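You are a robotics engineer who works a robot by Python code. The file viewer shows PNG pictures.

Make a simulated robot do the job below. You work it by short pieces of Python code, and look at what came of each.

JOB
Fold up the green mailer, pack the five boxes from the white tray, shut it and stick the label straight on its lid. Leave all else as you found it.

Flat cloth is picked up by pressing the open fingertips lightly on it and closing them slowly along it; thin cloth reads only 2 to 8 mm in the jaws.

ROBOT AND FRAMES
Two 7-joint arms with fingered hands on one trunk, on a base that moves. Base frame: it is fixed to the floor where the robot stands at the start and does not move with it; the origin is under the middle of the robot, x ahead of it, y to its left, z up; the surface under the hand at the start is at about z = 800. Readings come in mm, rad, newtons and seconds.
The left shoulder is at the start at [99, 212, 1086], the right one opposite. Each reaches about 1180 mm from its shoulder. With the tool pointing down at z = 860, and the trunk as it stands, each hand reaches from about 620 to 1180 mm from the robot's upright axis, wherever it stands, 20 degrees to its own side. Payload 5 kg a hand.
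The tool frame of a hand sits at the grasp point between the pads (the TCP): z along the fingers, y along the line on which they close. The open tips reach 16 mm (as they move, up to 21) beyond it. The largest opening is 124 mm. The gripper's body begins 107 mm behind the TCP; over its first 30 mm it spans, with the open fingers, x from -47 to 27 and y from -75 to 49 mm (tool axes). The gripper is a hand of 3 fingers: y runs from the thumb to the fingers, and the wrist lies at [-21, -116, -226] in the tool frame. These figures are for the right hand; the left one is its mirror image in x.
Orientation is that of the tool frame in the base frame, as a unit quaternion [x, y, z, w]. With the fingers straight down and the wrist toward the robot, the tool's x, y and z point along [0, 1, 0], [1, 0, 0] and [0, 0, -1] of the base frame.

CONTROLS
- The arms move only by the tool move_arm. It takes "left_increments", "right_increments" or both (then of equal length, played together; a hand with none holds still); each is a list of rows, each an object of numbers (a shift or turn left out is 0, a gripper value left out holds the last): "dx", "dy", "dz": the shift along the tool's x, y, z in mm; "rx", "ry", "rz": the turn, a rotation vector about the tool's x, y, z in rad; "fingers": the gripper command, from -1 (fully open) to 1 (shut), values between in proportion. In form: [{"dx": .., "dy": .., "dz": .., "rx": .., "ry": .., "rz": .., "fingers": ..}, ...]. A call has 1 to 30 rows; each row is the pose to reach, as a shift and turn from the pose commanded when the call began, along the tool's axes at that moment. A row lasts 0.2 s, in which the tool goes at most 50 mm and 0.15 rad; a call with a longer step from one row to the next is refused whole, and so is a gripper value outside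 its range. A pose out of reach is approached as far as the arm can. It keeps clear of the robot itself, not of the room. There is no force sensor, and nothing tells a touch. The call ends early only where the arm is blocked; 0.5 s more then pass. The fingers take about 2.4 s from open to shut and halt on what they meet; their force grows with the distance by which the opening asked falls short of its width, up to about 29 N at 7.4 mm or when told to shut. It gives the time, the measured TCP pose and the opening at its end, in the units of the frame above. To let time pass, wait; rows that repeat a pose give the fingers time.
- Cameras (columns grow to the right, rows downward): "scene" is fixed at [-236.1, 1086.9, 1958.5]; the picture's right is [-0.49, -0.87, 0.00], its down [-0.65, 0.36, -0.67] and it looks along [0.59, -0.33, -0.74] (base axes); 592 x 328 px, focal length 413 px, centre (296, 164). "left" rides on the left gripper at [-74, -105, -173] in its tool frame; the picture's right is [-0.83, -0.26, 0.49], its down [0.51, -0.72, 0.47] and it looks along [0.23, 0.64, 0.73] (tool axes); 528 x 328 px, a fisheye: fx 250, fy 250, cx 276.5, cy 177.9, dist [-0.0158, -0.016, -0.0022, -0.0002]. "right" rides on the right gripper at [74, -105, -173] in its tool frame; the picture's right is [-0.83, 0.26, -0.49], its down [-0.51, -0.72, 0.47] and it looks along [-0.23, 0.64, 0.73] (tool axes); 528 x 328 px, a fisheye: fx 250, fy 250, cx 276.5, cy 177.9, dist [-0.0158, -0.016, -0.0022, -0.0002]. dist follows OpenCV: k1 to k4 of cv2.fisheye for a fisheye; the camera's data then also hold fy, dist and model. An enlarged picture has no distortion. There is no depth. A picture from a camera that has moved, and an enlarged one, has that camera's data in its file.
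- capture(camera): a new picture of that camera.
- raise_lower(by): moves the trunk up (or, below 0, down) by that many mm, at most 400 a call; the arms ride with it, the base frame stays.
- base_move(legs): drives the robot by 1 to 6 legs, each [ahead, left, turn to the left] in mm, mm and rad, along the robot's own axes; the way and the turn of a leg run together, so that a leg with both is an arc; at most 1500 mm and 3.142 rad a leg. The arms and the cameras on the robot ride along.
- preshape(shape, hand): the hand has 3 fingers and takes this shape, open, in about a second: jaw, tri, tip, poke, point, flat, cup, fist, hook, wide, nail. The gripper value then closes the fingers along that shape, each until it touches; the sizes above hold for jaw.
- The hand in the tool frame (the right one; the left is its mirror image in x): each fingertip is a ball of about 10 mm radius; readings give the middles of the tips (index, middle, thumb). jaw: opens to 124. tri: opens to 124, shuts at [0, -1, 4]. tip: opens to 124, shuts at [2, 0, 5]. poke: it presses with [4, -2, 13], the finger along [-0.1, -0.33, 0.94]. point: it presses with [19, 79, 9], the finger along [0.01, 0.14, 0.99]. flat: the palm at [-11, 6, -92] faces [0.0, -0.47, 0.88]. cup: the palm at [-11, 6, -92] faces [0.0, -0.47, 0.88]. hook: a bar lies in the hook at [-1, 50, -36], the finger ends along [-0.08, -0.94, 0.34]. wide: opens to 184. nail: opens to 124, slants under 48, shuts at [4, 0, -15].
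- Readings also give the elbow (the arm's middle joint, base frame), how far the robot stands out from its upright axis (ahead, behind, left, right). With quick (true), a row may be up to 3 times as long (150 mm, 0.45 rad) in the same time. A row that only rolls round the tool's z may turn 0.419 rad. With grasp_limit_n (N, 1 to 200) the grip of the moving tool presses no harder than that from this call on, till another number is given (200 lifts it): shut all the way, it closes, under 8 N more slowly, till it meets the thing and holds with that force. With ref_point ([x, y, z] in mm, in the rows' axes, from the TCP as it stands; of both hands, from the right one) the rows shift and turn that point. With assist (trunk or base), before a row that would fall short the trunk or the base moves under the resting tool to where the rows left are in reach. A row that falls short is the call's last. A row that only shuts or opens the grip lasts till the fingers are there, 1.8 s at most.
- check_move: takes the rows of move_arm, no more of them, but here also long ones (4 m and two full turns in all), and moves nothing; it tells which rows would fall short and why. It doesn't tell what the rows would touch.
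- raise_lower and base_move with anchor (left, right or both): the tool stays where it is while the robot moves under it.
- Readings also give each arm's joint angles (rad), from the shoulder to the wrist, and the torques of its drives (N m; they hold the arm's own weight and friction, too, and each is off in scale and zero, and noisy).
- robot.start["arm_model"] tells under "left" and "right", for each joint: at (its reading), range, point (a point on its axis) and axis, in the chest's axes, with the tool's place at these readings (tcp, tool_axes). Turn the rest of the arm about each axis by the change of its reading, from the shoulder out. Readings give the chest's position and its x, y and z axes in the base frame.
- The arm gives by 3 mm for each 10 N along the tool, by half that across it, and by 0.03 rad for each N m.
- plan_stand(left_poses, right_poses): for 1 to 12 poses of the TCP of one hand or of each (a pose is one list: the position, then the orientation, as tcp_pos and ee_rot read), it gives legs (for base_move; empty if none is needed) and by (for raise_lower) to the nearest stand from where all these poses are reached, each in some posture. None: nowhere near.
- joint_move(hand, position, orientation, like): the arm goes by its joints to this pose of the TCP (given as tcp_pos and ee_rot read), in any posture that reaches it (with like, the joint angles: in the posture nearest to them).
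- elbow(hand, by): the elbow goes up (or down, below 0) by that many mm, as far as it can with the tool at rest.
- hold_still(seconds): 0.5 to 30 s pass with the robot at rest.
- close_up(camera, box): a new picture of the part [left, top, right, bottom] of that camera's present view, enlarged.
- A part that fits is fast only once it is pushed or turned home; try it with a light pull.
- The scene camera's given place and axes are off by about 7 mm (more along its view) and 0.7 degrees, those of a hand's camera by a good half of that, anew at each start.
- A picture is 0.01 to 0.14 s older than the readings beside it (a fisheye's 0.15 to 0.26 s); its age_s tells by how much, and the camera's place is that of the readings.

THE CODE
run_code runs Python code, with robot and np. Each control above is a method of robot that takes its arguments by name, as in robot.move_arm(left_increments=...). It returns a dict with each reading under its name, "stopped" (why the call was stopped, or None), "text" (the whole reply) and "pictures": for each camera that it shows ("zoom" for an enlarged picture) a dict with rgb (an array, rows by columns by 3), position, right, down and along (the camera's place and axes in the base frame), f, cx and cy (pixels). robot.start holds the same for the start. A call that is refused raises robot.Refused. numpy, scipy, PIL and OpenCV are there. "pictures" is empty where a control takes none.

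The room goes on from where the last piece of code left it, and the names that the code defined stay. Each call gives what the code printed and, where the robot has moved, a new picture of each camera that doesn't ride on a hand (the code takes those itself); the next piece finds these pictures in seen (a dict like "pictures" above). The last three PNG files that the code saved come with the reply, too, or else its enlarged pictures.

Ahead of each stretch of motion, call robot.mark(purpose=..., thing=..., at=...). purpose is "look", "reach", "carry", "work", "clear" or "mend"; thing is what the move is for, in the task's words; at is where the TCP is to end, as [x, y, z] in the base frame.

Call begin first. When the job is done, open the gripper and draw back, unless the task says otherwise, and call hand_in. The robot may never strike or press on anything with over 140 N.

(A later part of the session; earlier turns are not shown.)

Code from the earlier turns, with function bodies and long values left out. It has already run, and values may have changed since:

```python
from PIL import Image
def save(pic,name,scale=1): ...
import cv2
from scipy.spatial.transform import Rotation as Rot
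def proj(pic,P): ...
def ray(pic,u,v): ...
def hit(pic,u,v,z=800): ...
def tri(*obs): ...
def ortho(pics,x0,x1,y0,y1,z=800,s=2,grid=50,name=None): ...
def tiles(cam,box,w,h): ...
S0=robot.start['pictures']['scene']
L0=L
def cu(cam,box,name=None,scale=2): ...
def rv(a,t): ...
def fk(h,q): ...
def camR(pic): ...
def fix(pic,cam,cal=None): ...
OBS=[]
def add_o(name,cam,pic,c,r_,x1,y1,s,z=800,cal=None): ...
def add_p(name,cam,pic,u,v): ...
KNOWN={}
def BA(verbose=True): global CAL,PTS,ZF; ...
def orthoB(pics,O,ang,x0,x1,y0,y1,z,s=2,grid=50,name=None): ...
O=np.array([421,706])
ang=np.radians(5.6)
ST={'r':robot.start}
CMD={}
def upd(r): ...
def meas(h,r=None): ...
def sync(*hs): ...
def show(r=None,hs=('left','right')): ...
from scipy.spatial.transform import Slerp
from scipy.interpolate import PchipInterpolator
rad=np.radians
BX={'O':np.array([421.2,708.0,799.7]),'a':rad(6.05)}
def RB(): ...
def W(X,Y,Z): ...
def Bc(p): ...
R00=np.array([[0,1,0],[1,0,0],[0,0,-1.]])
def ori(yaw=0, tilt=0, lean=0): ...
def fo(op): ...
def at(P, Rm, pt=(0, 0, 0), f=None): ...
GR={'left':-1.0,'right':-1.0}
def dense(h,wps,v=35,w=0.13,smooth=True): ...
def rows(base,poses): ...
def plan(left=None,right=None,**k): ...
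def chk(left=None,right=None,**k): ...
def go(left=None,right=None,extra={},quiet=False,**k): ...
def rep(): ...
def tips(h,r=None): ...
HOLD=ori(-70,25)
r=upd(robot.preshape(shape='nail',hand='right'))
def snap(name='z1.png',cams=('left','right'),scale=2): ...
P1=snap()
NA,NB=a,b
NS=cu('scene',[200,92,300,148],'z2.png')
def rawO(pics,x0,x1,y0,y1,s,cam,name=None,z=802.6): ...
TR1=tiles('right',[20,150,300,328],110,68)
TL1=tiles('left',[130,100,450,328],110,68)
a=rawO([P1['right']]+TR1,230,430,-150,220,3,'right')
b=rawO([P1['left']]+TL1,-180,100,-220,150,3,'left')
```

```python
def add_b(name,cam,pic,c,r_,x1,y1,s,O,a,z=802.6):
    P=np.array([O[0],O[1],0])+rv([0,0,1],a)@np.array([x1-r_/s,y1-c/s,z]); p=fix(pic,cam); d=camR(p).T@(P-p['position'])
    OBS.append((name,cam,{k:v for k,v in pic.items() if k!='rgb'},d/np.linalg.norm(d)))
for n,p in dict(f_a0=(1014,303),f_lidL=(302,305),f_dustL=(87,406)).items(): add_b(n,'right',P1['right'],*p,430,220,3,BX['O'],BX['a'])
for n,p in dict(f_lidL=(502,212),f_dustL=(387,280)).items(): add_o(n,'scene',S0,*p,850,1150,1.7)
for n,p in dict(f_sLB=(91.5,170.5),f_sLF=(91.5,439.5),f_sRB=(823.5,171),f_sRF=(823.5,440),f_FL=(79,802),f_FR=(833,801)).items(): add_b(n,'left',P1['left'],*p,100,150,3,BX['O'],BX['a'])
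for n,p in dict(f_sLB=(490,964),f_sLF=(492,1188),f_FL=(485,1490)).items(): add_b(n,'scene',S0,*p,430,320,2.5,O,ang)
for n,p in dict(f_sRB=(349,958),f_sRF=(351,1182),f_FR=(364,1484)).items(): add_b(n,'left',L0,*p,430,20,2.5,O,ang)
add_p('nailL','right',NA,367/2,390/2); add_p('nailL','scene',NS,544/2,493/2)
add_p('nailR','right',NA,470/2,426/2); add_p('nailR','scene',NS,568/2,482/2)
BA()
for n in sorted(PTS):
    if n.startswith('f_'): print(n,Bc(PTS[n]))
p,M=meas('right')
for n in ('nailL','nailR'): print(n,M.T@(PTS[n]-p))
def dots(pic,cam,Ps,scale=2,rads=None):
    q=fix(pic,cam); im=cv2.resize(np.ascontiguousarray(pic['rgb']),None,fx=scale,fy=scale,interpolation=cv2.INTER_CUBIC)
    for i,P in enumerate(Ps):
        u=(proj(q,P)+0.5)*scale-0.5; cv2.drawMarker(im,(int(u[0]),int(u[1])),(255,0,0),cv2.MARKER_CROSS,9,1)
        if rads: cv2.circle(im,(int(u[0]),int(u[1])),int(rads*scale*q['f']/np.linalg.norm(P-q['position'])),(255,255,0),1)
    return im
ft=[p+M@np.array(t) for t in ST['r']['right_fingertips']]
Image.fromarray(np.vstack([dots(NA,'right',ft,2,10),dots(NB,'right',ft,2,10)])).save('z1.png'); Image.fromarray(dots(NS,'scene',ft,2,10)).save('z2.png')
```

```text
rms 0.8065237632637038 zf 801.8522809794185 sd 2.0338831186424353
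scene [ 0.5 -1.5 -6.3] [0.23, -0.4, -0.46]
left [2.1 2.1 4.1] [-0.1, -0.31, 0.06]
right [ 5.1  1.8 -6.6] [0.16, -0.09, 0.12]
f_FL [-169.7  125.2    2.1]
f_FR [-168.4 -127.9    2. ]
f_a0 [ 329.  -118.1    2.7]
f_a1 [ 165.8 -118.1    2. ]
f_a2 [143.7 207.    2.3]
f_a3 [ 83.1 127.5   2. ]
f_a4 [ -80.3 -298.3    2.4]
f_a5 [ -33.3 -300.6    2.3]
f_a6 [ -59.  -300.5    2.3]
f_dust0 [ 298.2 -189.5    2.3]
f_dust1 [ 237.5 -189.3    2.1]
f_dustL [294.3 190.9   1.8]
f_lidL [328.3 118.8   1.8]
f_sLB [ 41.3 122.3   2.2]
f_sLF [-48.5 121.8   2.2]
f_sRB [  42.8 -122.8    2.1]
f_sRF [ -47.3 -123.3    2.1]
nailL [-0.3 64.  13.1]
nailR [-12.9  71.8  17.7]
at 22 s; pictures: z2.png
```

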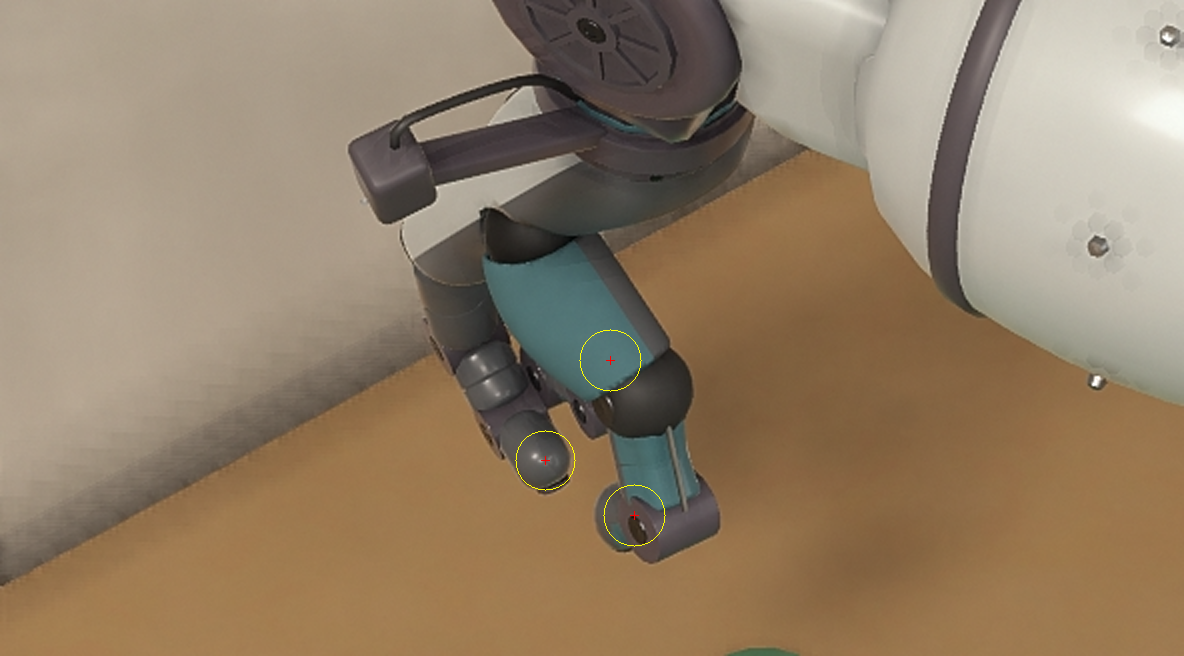

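```python
OBS=[o for o in OBS if not o[0].startswith('nail')]
KNOWN['tipR1']=(ft[0],1.5); add_p('tipR1','scene',NS,542/2,461/2)
BA()
for n in sorted(PTS):
    if n.startswith('f_'): print(n,Bc(PTS[n]))
Image.fromarray(np.vstack([dots(NA,'right',ft,2,10),dots(NB,'right',ft,2,10)])).save('a1.png')
pl,Ml=meas('left'); ftl=[pl+Ml@np.array(t) for t in ST['r']['left_fingertips']]
LS=cu('scene',[225,205,325,261]); LL=cu('left',[235,200,325,256])
Image.fromarray(dots(LS,'scene',ftl,2,10)).save('a2.png'); Image.fromarray(dots(LL,'left',ftl,2,10)).save('a3.png')
```

```text
rms 0.2273633183132345 zf 803.1431189202328 sd 1.3475454923936991
scene [1.5 0.6 0.3] [0.32, -0.48, -0.35]
left [0.6 2.8 5.5] [-0.07, -0.3, 0.08]
right [ 1.8 -0.9 -6.5] [0.11, -0.14, -0.13]
f_FL [-167.6  125.5    3.4]
f_FR [-166.4 -126.1    3.3]
f_a0 [ 329.4 -116.     3.3]
f_a1 [ 166.1 -116.7    3.4]
f_a2 [144.4 206.6   3.7]
f_a3 [ 83.9 127.6   3.4]
f_a4 [ -78.9 -295.6    3.6]
f_a5 [ -32.2 -297.9    3.5]
f_a6 [ -57.7 -297.8    3.5]
f_dust0 [ 297.1 -187.8    3.5]
f_dust1 [ 236.9 -187.6    3.2]
f_dustL [294.4 191.5   3.7]
f_lidL [328.2 120.1   3.6]
f_sLB [ 42.3 122.4   3.4]
f_sLF [-47.1 122.1   3.5]
f_sRB [  43.6 -121.2    3.3]
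f_sRF [ -46.  -121.6    3.3]
at 22 s; pictures: a2.png, a3.png
```

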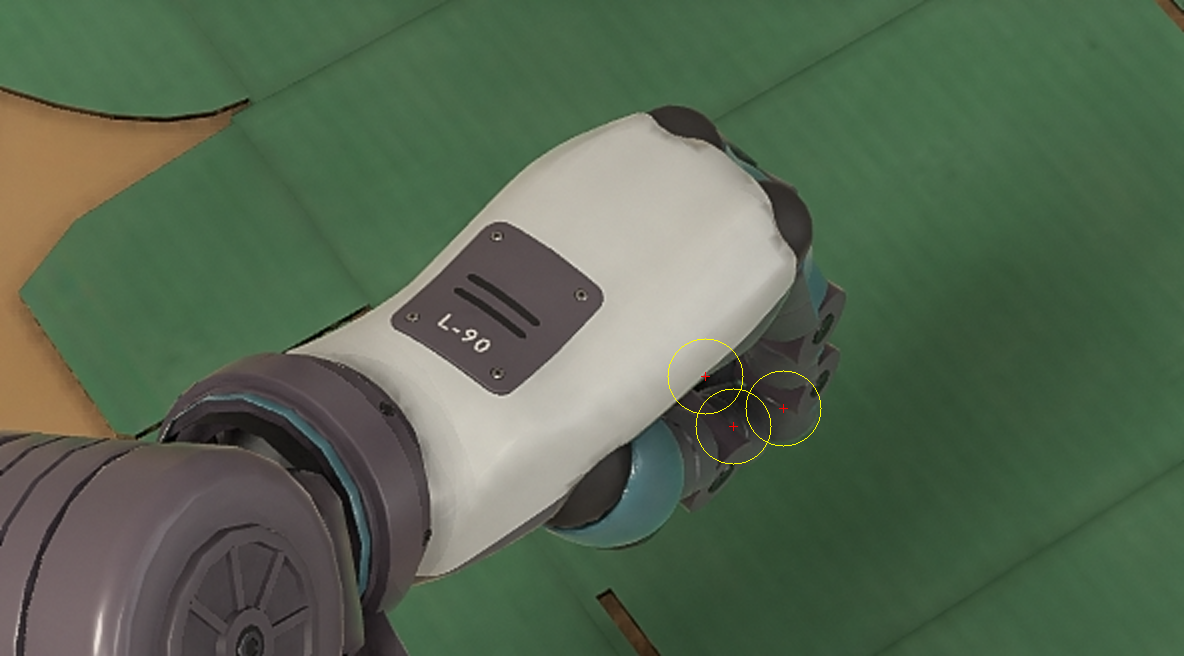

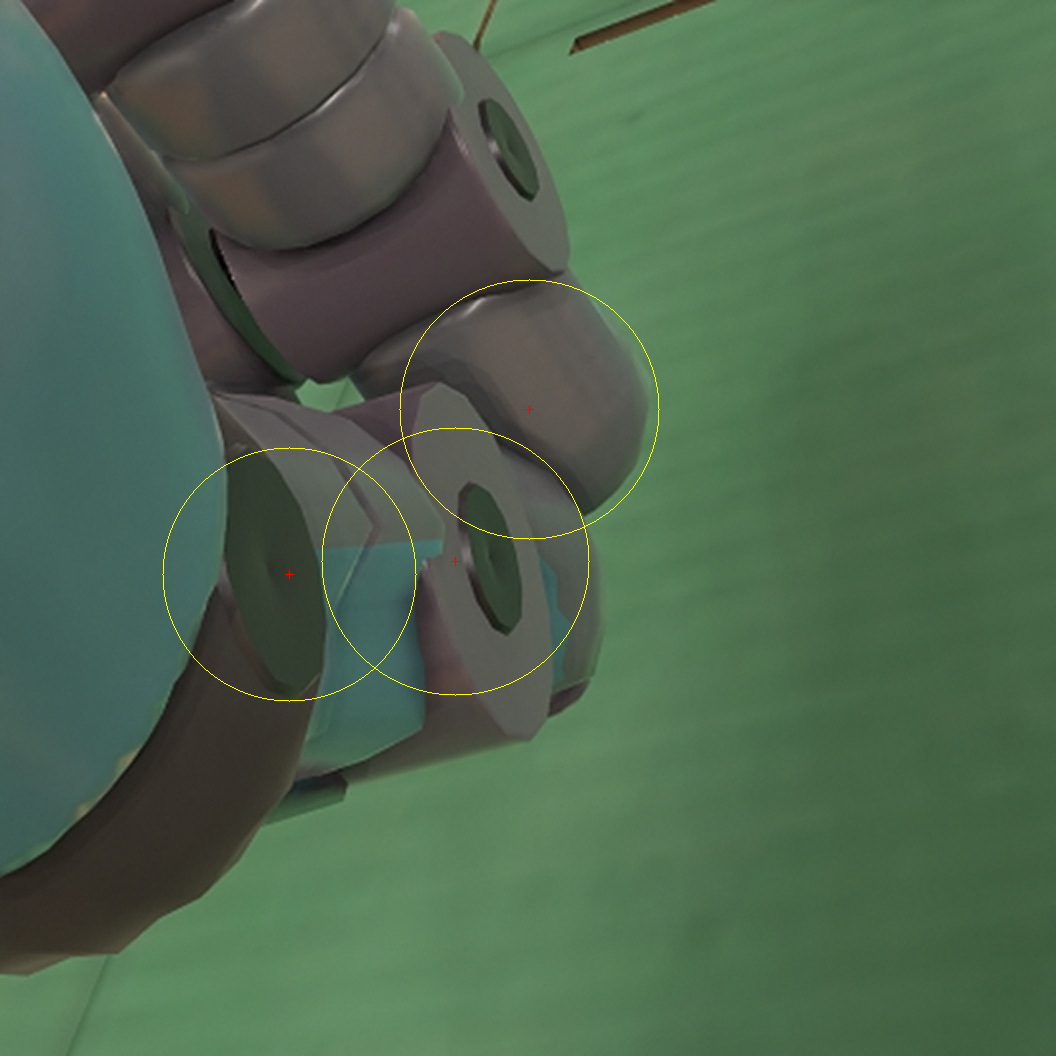

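```python
BX['O']=W(-1.8,0.5,0); BX['O'][2]=800.0; BX['a']+=rad(0.2)
Image.fromarray(dots(NA,'right',ft,2,10)).save('a1.png')
q=fix(NA,'right'); p,M=meas('right'); c=M.T@(q['position']-p)
for nm,(u,v) in dict(nail=(412,412),nl=(367,390),nr=(470,426),ball=(475,312),dip=(560,215),dipaxis=(490,180)).items():
    d=M.T@ray(q,u/2-.25,v/2-.25); print(nm,d.round(3).tolist(),[ (c+d*(x-c[0])/d[0]) for x in (4.2,9,-1,15)])
```

```text
nail [-0.261, 0.649, 0.715] [array([ 4.2, 64.4, 11. ]), array([ 9. , 52.4, -2.2]), array([-1. , 77.4, 25.2]), array([ 15. ,  37.5, -18.7])]
nl [-0.244, 0.651, 0.719] [array([ 4.2, 76.9, 25.4]), array([ 9. , 64.1, 11.3]), array([-1. , 90.8, 40.8]), array([15. , 48.1, -6.4])]
nr [-0.28, 0.65, 0.707] [array([ 4.2, 52.9, -4.1]), array([  9. ,  41.7, -16.3]), array([-1., 65.,  9.]), array([ 15. ,  27.8, -31.4])]
ball [-0.261, 0.679, 0.686] [array([ 4.2, 72.4,  3.3]), array([ 9. , 59.9, -9.3]), array([-1. , 85.9, 17. ]), array([ 15. ,  44.2, -25.1])]
dip [-0.267, 0.708, 0.653] [array([ 4.2, 75.8, -9.6]), array([  9. ,  63. , -21.4]), array([-1. , 89.6,  3.1]), array([ 15. ,  47.1, -36.1])]
dipaxis [-0.241, 0.711, 0.66] [array([ 4.2, 96.7, 10.9]), array([ 9. , 82.5, -2.3]), array([ -1. , 112.1,  25.1]), array([ 15. ,  64.8, -18.7])]
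at 22 s; pictures: a1.png
```

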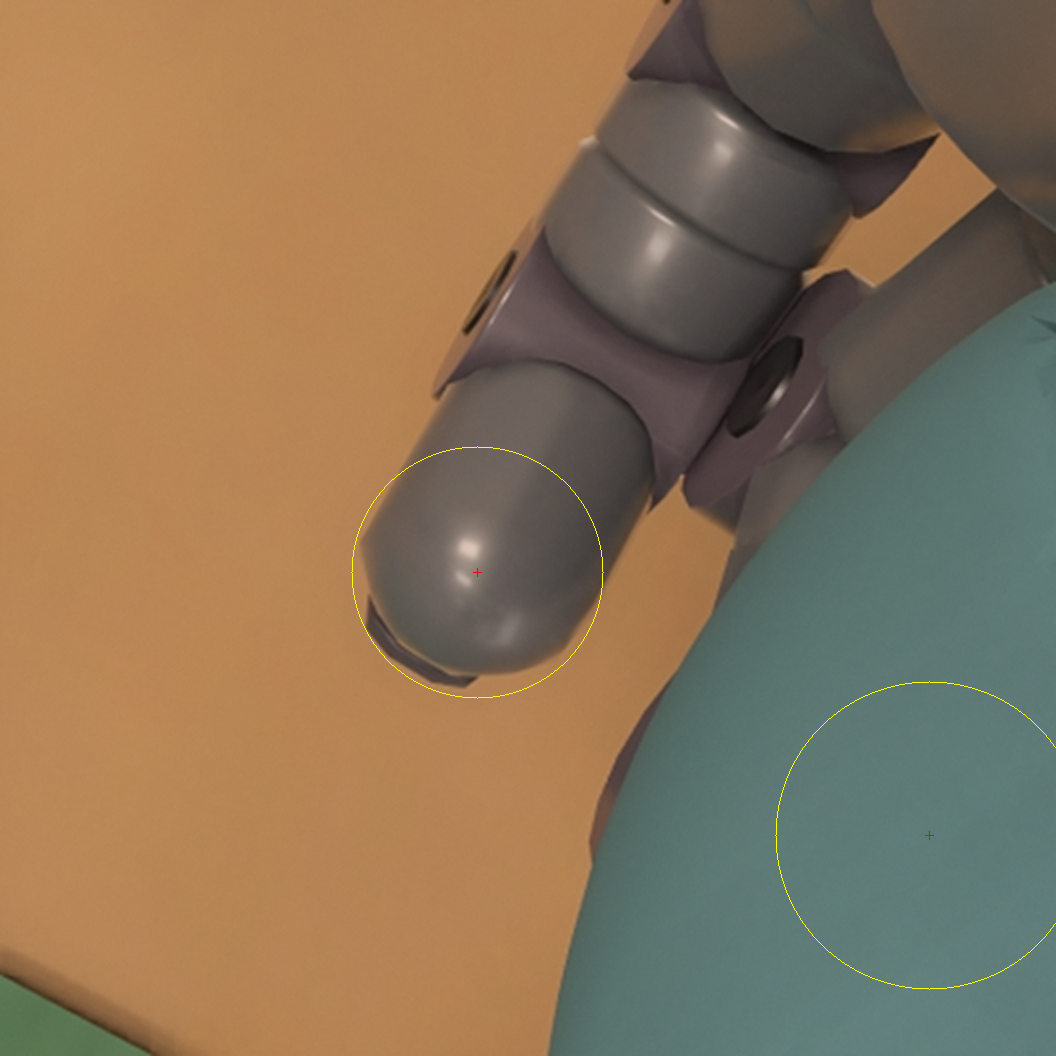

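```python
for nm,(u,v),xs in [('nail',(412,660),(4.2,3,5.5)),('nl',(367,625),(8,9,10)),('nr',(468,686),(-1,0,-2)),('dipaxis',(490,291),(15,16,17,18))]:
    d=M.T@ray(q,u/2-.25,v/2-.25); print(nm,[ (c+d*(x-c[0])/d[0]) for x in xs])
d=M.T@ray(q,490/2,291/2)
for t in np.arange(195,225,4): P_=c+d*t; print(P_,np.degrees(np.arctan2(P_[1]-29.8,-15.2-P_[2])).round(),np.hypot(P_[1]-29.8,-15.2-P_[2]).round(1))
a=cu('scene',[228,115,278,143]); Image.fromarray(dots(a,'scene',ft,2,10)).save('a1.png')
```

```text
nail [array([ 4.2, 25. , -7.4]), array([ 3. , 27.3, -4.4]), array([  5.5,  22.5, -10.6])]
nl [array([ 8. , 27.3, -5.3]), array([ 9. , 25.2, -8. ]), array([ 10. ,  23.2, -10.7])]
nr [array([-1. , 25.4, -7.6]), array([  0. ,  23.6, -10. ]), array([-2. , 27.2, -5.3])]
dipaxis [array([ 15. ,  45.4, -26.8]), array([ 16. ,  42.8, -29.4]), array([ 17. ,  40.1, -32. ]), array([ 18. ,  37.5, -34.6])]
[ 23.   24.4 -47.7] -9.0 32.9
[ 21.9  27.1 -45. ] -5.0 29.9
[ 20.9  29.9 -42.2] 0.0 27.0
[ 19.8  32.6 -39.5] 7.0 24.5
[ 18.8  35.3 -36.8] 14.0 22.3
[ 17.7  38.1 -34.1] 24.0 20.6
[ 16.7  40.8 -31.4] 34.0 19.6
[ 15.6  43.6 -28.6] 46.0 19.2
at 22 s; pictures: a1.png
```

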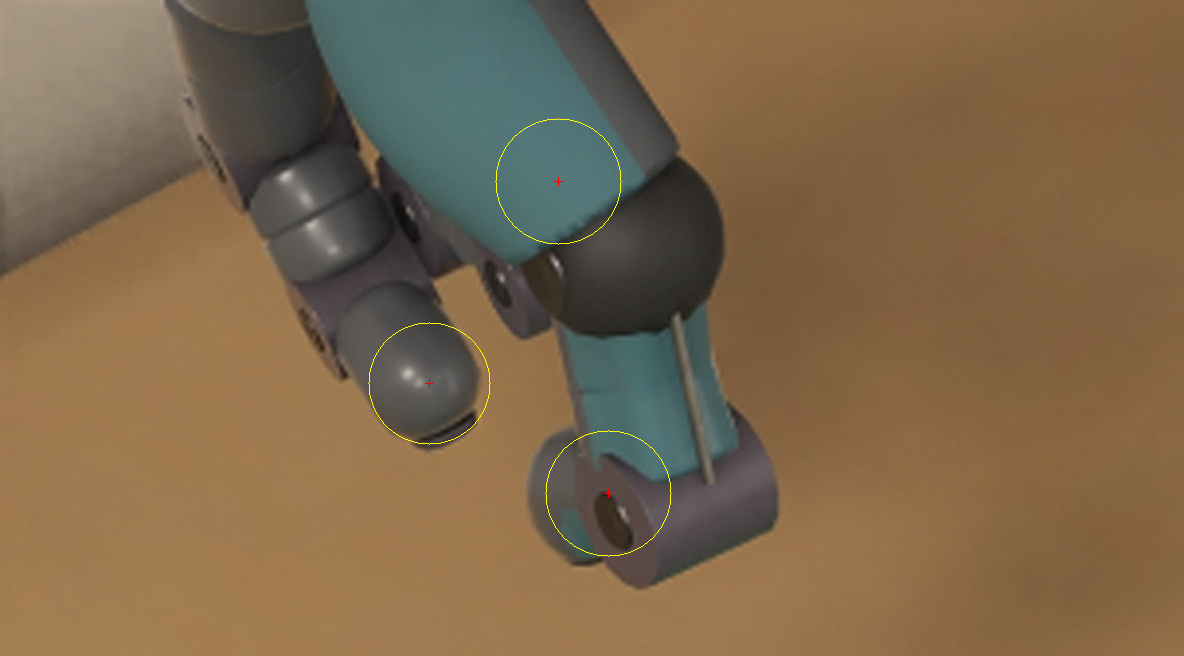

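```python
THL=(1.1,-4.8,1.6); IDX=(4.2,29.8,-15.2)
HOLD=ori(-70,25); RN=ori(0,-14)
robot.mark(purpose='reach',thing='green mailer',at=list(at((422,-50,9.5),RN,IDX)[0]))
go(left=[at((-55,95,25),HOLD,THL),at((-55,95,8.5),HOLD,THL)+(8,)],right=[at((424,-50,25),RN,IDX),at((422,-50,9.5),RN,IDX)+(8,)])
print(tips('left'),tips('right'),ST['r']['right_fingertips'])
a=cu('right',[235,155,345,225],'a1.png',1.7); b=cu('scene',[220,115,300,160],'a2.png')
```

```text
t 23.9
left B [-55.6  90.8  19.5] err [-0.8 -0.4  7.5] [-0.2  0.1  0.1] open 0.0 q [0.72, 1.01, -0.64, 2.19, 1.49, -0.65, -0.65] elb [-417.  598.  176.]
right B [386.1 -54.8   3.9] err [-3.3 -0.6  1.9] [0.  0.1 0. ] open 39.8 q [1.64, 0.21, -1.08, 0.87, 0.79, -1.26, 0.59] elb [ -60. -282.  258.]
[[-59.5  80.4  18.2]
 [-40.1  92.9  17.4]
 [-55.6  94.2  15.9]] [[418.7 -50.5  11.4]
 [396.3 -68.   58.6]
 [360.  -52.   27.5]] [[4.2, 29.8, -15.2], [-13.2, -3.4, -55.6], [2.8, -31.0, -16.6]]
at 24 s; pictures: scene, a1.png, a2.png
```

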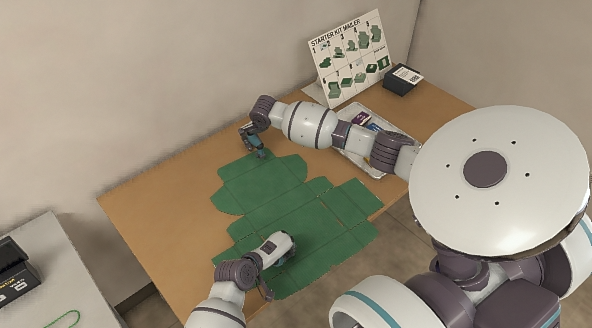

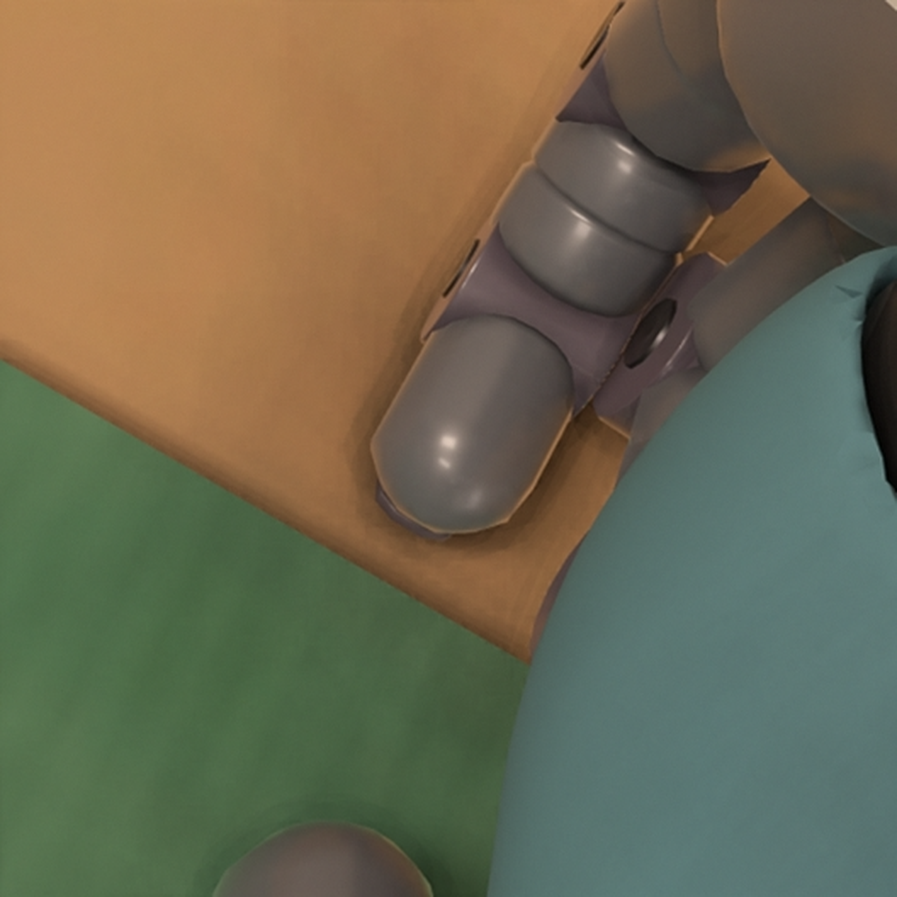

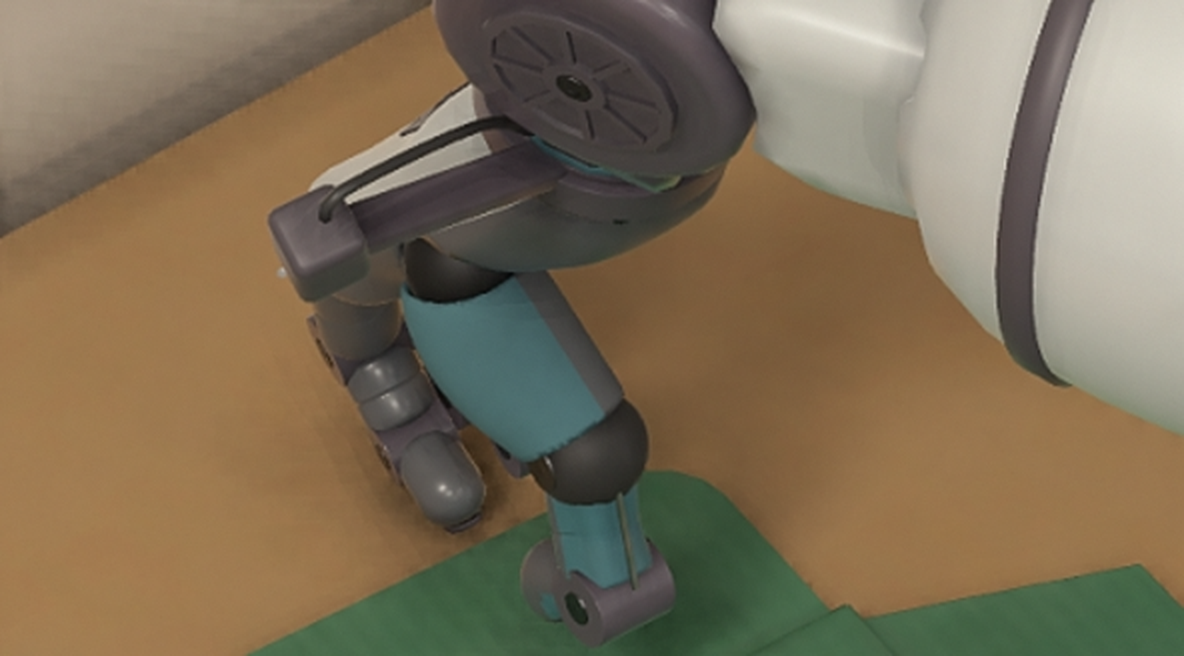

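```python
r=robot.capture(camera='right'); print(r.keys()); 
pic=r['pictures']['right']; p,M=meas('right'); print(M.T@(pic['position']-p), M.T@(a['position']-p))
print(ST['r']['right_joint torques'],ST['r']['left_joint torques'])
q=fix(a,'right')
for u,v in [(5,361),(300,532),(525,660)]: print(Bc(hit(q,u/1.7,v/1.7,803)))
print(Bc(hit(q,410/1.7,523/1.7,800.5)))
```

```text
dict_keys(['stopped', 'text', 'taken', 'pictures'])
[  73.2 -105.9 -173.4] [  73.2 -105.9 -173.4]
[53.87, -3.37, 11.53, 6.76, -0.39, 1.1, 0.65] [14.57, 18.33, 7.71, 5.52, -0.6, -0.51, -0.51]
[404.6  -1.3   3. ]
[404.7 -39.7   3. ]
[405.  -71.1   3. ]
[413.7 -52.3   0.5]
at 24 s; pictures: none, as the robot has not moved
```

```python
LOG=[]
def upd(r):
    ST['r']=r; LOG.append({k:v for k,v in r.items() if k!='pictures'}); return r
def rel(h,d,f=None,v=None):
    o=(CMD[h][0]+RB()@np.array(d,float),CMD[h][1],f)
    return o+(v,) if v else o
robot.mark(purpose='work',thing='green mailer: lid flap',at=list(rel('right',(-13,0,-2))[0]))
go(right=[rel('right',(-2,0,-2),v=4),rel('right',(-13,0,-2),v=4)])
print(tips('right'),ST['r']['right_fingertips'],ST['r']['right_joint torques'])
a=cu('right',[235,155,345,225],'a1.png',1.7); b=cu('scene',[220,115,300,160],'a2.png')
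q=fix(a,'right')
```

```text
t 25.2
left B [-55.7  90.8  19.4] err [-0.9 -0.4  7.4] [-0.2  0.1  0.1] open 0.0 q [0.72, 1.01, -0.64, 2.19, 1.5, -0.65, -0.65] elb [-417.  598.  176.]
right B [375.9 -54.2   3.9] err [-0.5 -0.   3.9] [ 0.2 -0.4  0.1] open 41.9 q [1.63, 0.24, -1.1, 0.94, 0.8, -1.26, 0.63] elb [ -62. -297.  254.]
[[410.2 -51.5   9.7]
 [385.6 -67.6  58.7]
 [349.6 -51.6  27.3]] [[2.7, 32.0, -13.7], [-13.2, -3.4, -55.6], [2.8, -31.0, -16.6]] [45.36, -2.99, 11.08, 5.02, 0.45, -0.57, 0.53]
at 25 s; pictures: scene, a1.png, a2.png
```

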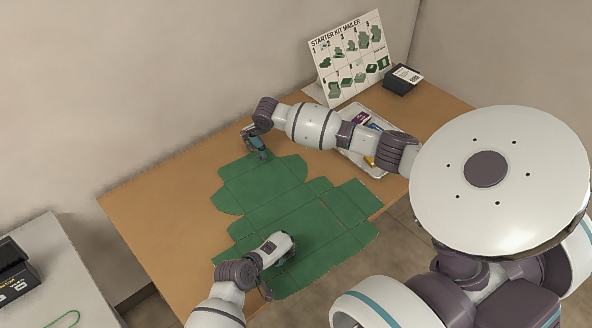

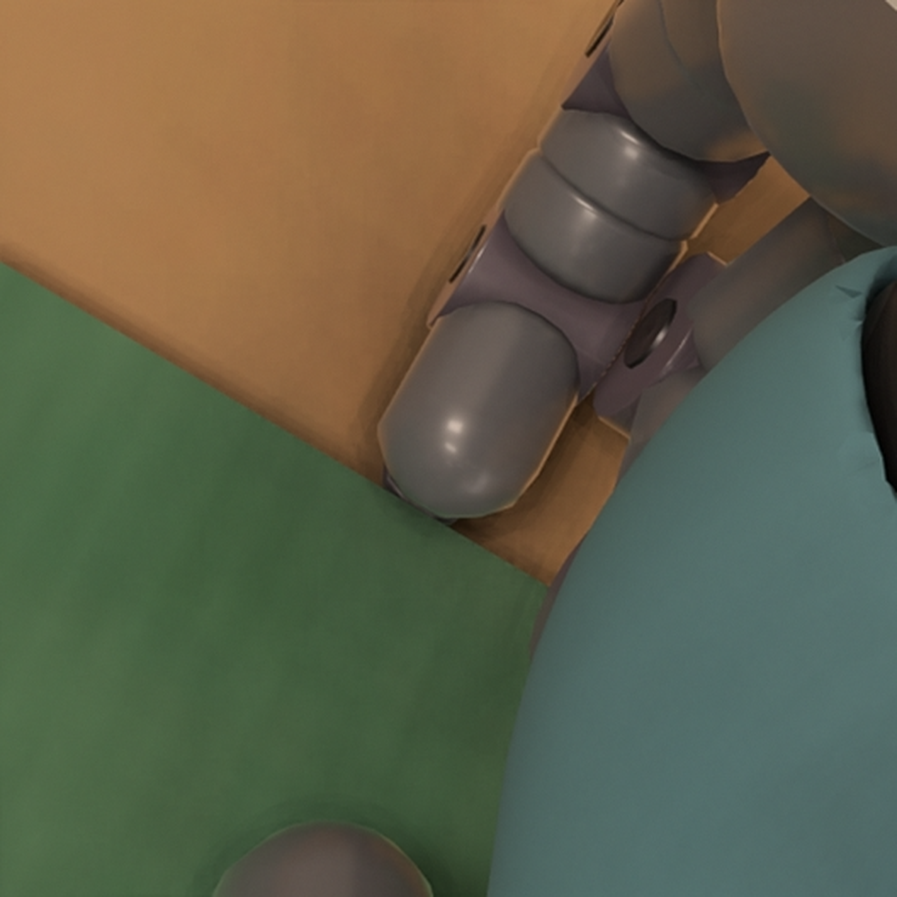

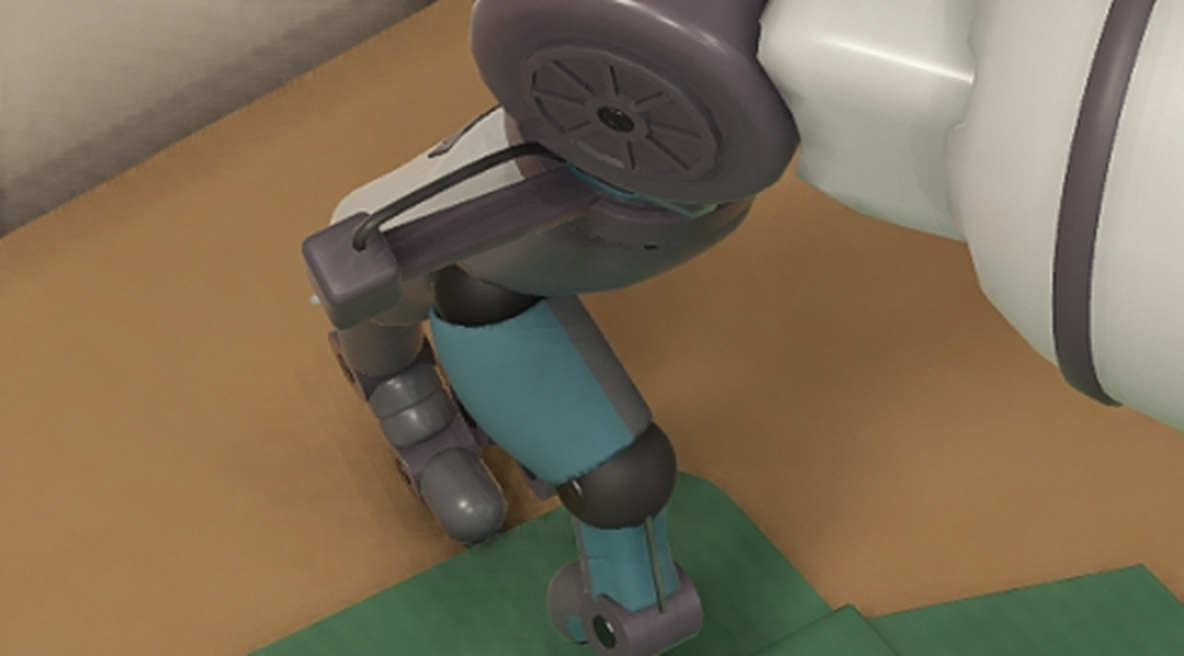

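```python
go(right=[rel('right',(-2.5,0,1.5),v=4),rel('right',(-3.5,0,8),v=5),rel('right',(-5,0,17),v=6),rel('right',(-7.5,0,27),v=6)])
print(tips('right'),ST['r']['right_fingertips'],ST['r']['right_joint torques'])
a=cu('right',[200,135,360,295],'a1.png',1.7); b=cu('scene',[205,115,325,200],'a2.png')
```

```text
t 26.9
left B [-56.1  90.8  19.9] err [-1.3 -0.3  7.9] [-0.2  0.   0.2] open 0.0 q [0.72, 1.01, -0.64, 2.19, 1.5, -0.65, -0.65] elb [-417.  598.  176.]
right B [365.6 -56.1  27. ] err [-3.3 -1.9  0. ] [ 0.1 -0.  -0.1] open 37.3 q [1.64, 0.26, -1.09, 1.0, 0.8, -1.32, 0.65] elb [ -67. -316.  258.]
[[394.9 -52.4  36.3]
 [375.7 -69.5  81.7]
 [339.5 -53.4  50.6]] [[3.8, 26.2, -16.1], [-13.2, -3.4, -55.6], [2.8, -31.0, -16.6]] [53.19, -4.3, 13.74, 4.8, -0.24, 1.02, 0.56]
at 27 s; pictures: scene, a1.png, a2.png
```

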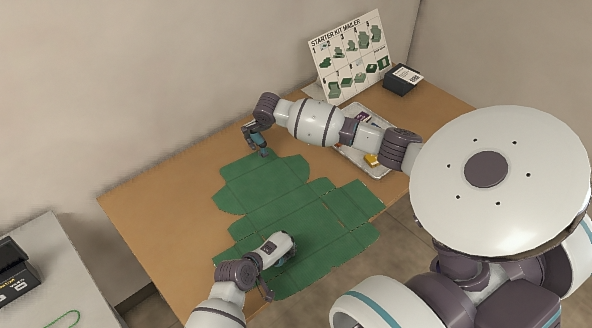

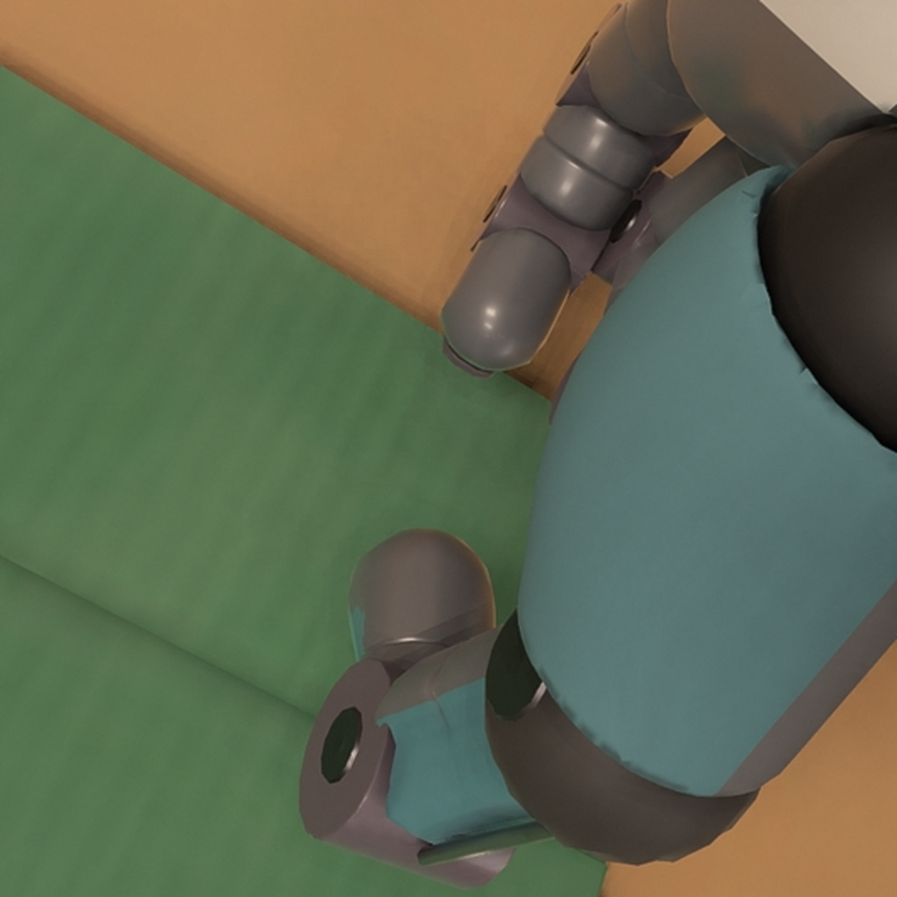

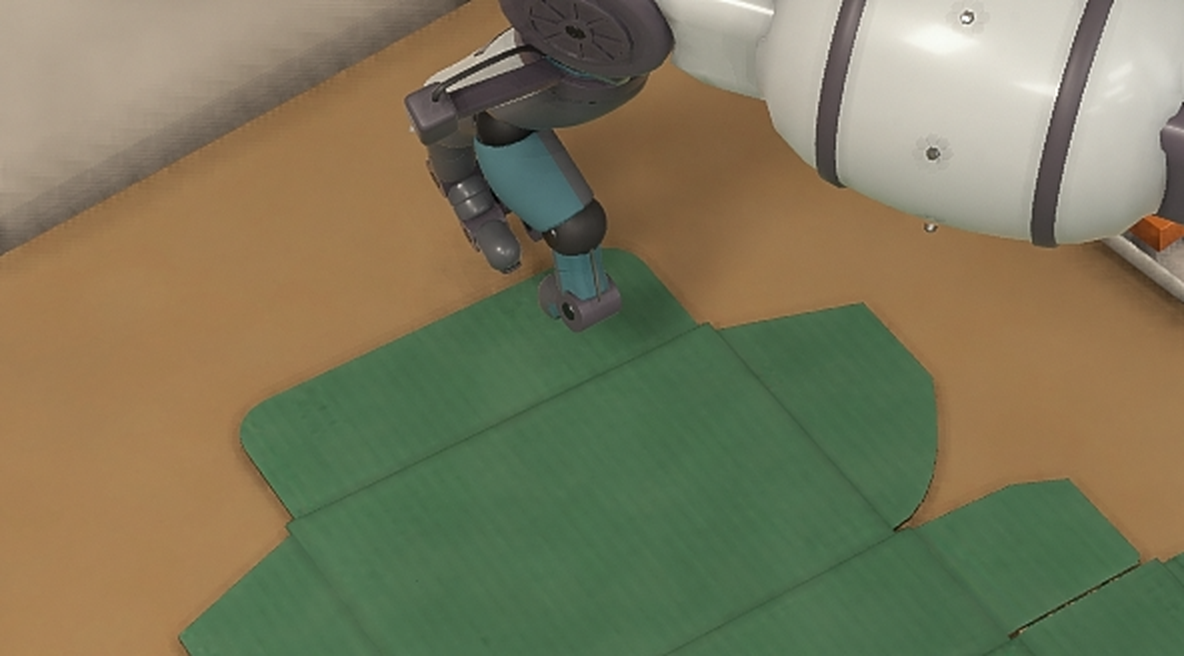

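```python
ANG=dict(F=0,B=0,lid=0,tuck=0,eFL=0,eFR=0,eBL=0,eBR=0,dL=0,dR=0,oL=0,oR=0,sL=0,sR=0,iL=0,iR=0)
def blank(A=None,zt=1.5):
    A={**ANG,**(A or {})}; out={}
    def H(p,ax,a):
        T=np.eye(4); T[:3,:3]=rv(ax,rad(a)); p=np.array([p[0],p[1],1.5]); T[:3,3]=p-T[:3,:3]@p; return T
    def put(n,T,pts): P=np.array([[x,y,zt,1] for x,y in pts]); out[n]=(P@T.T)[:,:3]
    I=np.eye(4); put('base',I,[(84.5,128),(84.5,-128),(-84.5,-128),(-84.5,128)])
    TF=H((-84.5,0),(0,1,0),A['F']); put('F',TF,[(-84.5,125.5),(-165.5,125.5),(-165.5,-125.5),(-84.5,-125.5)])
    TB=H((84.5,0),(0,-1,0),A['B']); put('B',TB,[(84.5,125.5),(166,125.5),(166,-125.5),(84.5,-125.5)])
    TL=TB@H((166,0),(0,-1,0),A['lid']); put('lid',TL,[(166,118),(330.5,118),(330.5,-118),(166,-118)])
    put('tuck',TL@H((330.5,0),(0,-1,0),A['tuck']),[(330.5,113.5),(386,113.5),(400,107.5),(406,93),(406,-93),(400,-107.5),(386,-113.5),(330.5,-113.5)])
    for s,k in ((1,'L'),(-1,'R')):
        ax=(s,0,0); ear=[(87.5,125.5),(87.5,202),(91,205.5),(146.5,205.5),(159,180),(163,125.5)]
        put('eF'+k,TF@H((0,125.5*s),ax,A['eF'+k]),[(-x,y*s) for x,y in ear]); put('eB'+k,TB@H((0,125.5*s),ax,A['eB'+k]),[(x,y*s) for x,y in ear])
        put('d'+k,TL@H((0,118*s),ax,A['d'+k]),[(x,y*s) for x,y in [(169,118),(171,130),(181,147),(198,165),(218,179),(237.5,190),(298,190),(324,118)]])
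        To=H((0,128*s),ax,A['o'+k]); put('o'+k,To,[(x,y*s) for x,y in [(86,128),(86,210),(-86,210),(-86,128)]])
        Ts=To@H((0,210*s),ax,A['s'+k]); Ti=Ts@H((0,216.5*s),ax,A['i'+k])
        put('s'+k,Ts,[(x,y*s) for x,y in [(81.5,210),(81.5,216.5),(-81.5,216.5),(-81.5,210)]])
        put('i'+k,Ti,[(x,y*s) for x,y in [(81.5,216.5),(79,296),(62,296),(60,299),(30,299),(28,296),(-28,296),(-30,299),(-60,299),(-62,296),(-79,296),(-81.5,216.5)]])
        for t in (1,-1): put('slot%s%d'%(k,t),I,[(x*t,y*s) for x,y in [(27.5,119.6),(27.5,124.2),(62,124.2),(62,119.6)]])
    return out
def line(im,q,P0,P1,scale,col):
    P=np.linspace(P0,P1,12); u=(proj(q,P)+0.5)*scale-0.5
    for a,b in zip(u[:-1],u[1:]):
        if max(abs(a).max(),abs(b).max())<5000: cv2.line(im,tuple(np.round(a*16).astype(int)),tuple(np.round(b*16).astype(int)),col,1,cv2.LINE_AA,4)
def over(pic,cam,name=None,A=None,scale=2,zt=1.5,only=None):
    q=fix(pic,cam); im=cv2.resize(np.ascontiguousarray(pic['rgb']),None,fx=scale,fy=scale,interpolation=cv2.INTER_CUBIC)
    for n,P in blank(A,zt).items():
        if only and n not in only: continue
        for i in range(len(P)): line(im,q,W(*P[i-1]),W(*P[i]),scale,(255,60,60))
    if name: Image.fromarray(im).save(name)
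    return im
over(cu('scene',[190,130,400,310]),'scene','a1.png',zt=3); over(a,'right','a2.png',scale=1.7,zt=3);
```

```text
at 27 s; pictures: a1.png, a2.png
```

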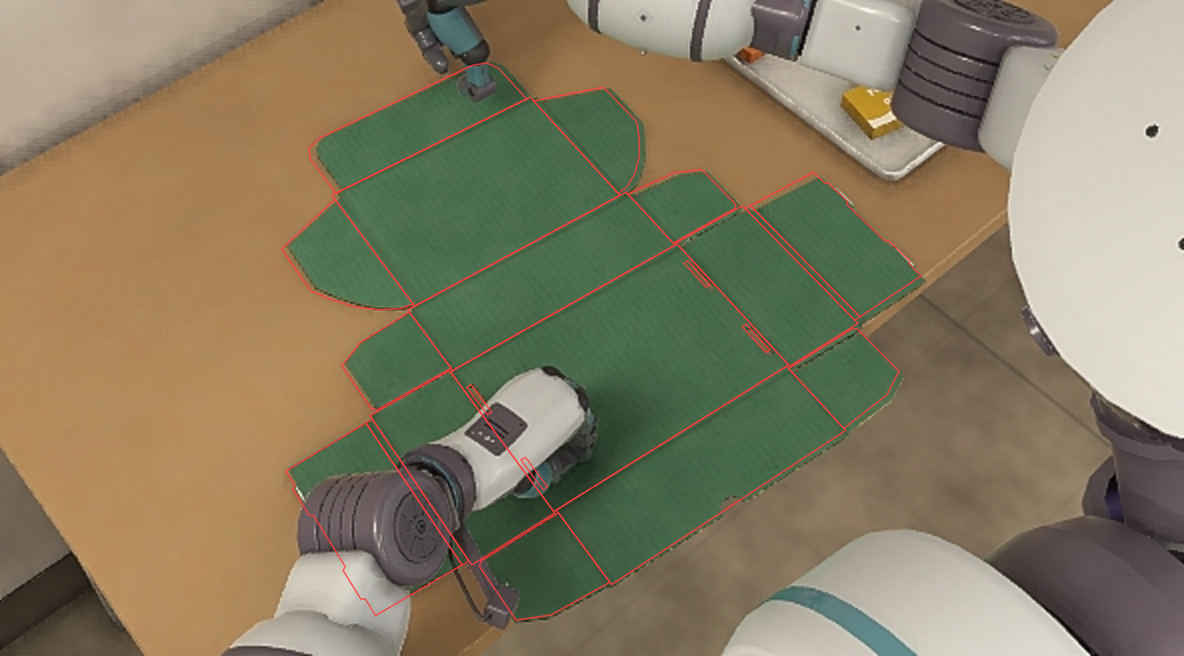

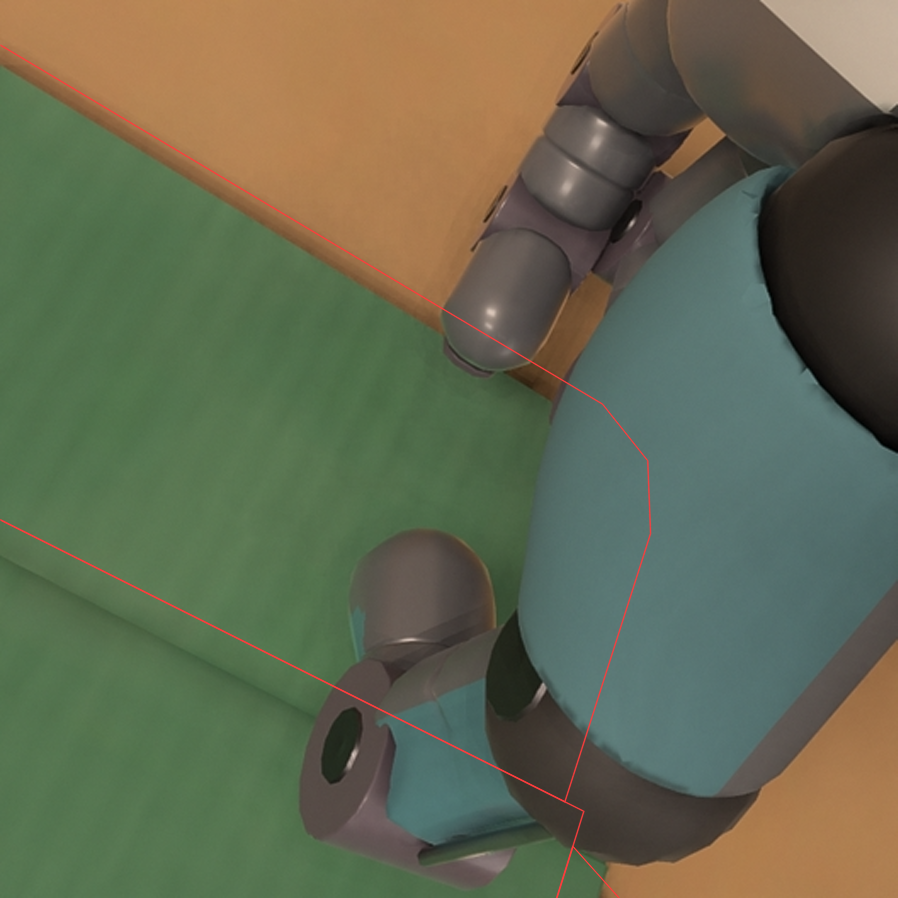

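```python
Ts=tiles('scene',[200,140,390,300],100,56); Tr=tiles('right',[20,100,330,328],110,110)
a=rawO(Ts,230,430,-150,220,3,'scene',z=803); b=rawO(Tr,230,430,-150,220,3,'right',z=803)
Image.fromarray(np.vstack([a,b])).save('a1.png')
print(Bc(fix(Tr[0],'right')['position']),Bc(fix(Ts[0],'scene')['position']))
```

```text
[304.2  17.6 227.4] [-611.4  446.6 1157.8]
at 27 s; pictures: a1.png
```

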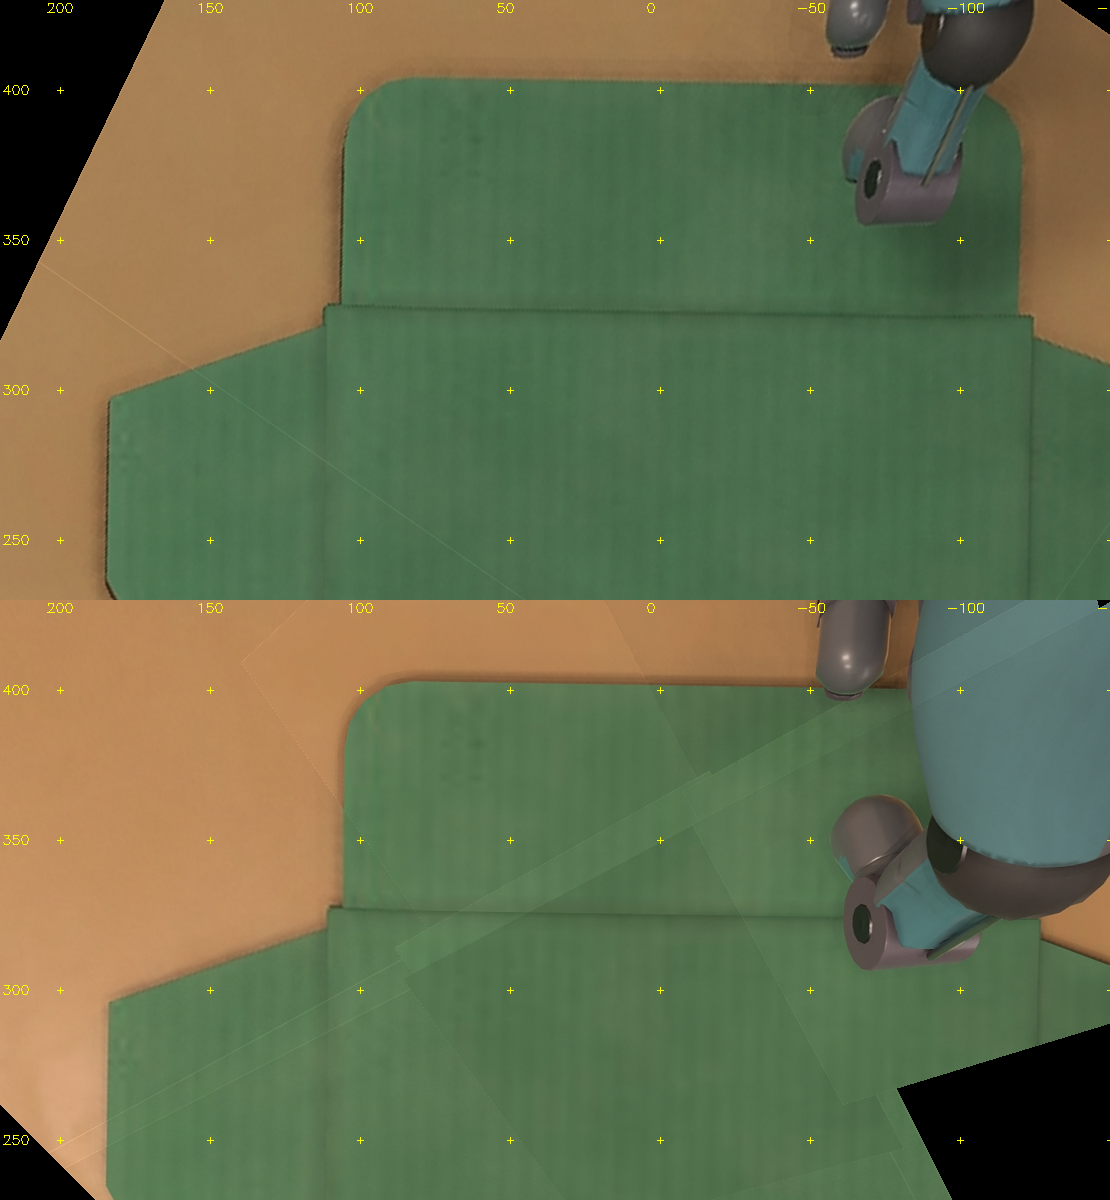

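```python
BX['O']=W(-3.7,-1.3,0); BX['a']+=rad(-0.9)
HOLD=ori(-80,20)
robot.mark(purpose='reach',thing='green mailer: front wall',at=list(W(-146,-60,20)))
go(left=[at((-45,90,38),ori(-72,24),THL),at((48,70,35),HOLD,THL)],right=[at((370,-70,90),ori(5,-5),IDX),at((270,-150,130),ori(25,10),IDX,-0.2)])
r=upd(robot.base_move(legs=[[-110,0,0]],anchor='left')); print(r['stopped'],r['robot x, y, heading'],r['chest position'])
r=upd(robot.preshape(shape='jaw',hand='right')); GR['right']=-1; sync(); rep(); print(r['right_fingertips'])
```

```text
t 28.6
left B [50.4 59.4 42.4] err [ 2.8 -6.5  4.3] [-0.5  0.3 -0.4] open 0.0 q [1.04, 0.78, -0.73, 1.91, 1.62, -1.0, -0.79] elb [-304.  521.  144.]
right B [ 246.5 -169.2  108.1] err [-1.1 -4.1 -1.8] [-0.2 -0.4  0.1] open 67.7 q [1.44, 0.84, -1.0, 1.82, 0.84, -0.99, 0.49] elb [-198. -558.  248.]
None [-263.7, 623.0, 0.112] [-209.3, 629.1, 1240.4]
t 32.6
left B [46.8 59.1 40.2] err [0. 0. 0.] [0. 0. 0.] open 0.0 q [1.2, 0.64, -0.74, 1.6, 1.67, -1.09, -0.93] elb [-343.  466.  146.]
right B [ 132.2 -169.8  107.4] err [0. 0. 0.] [0. 0. 0.] open 118.5 q [1.44, 0.84, -1.0, 1.81, 0.84, -0.99, 0.49] elb [-310. -563.  250.]
[[7.8, 69.3, 3.7], [-15.6, 64.7, 5.5], [0.0, -72.4, 1.7]]
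at 33 s; pictures: scene
```

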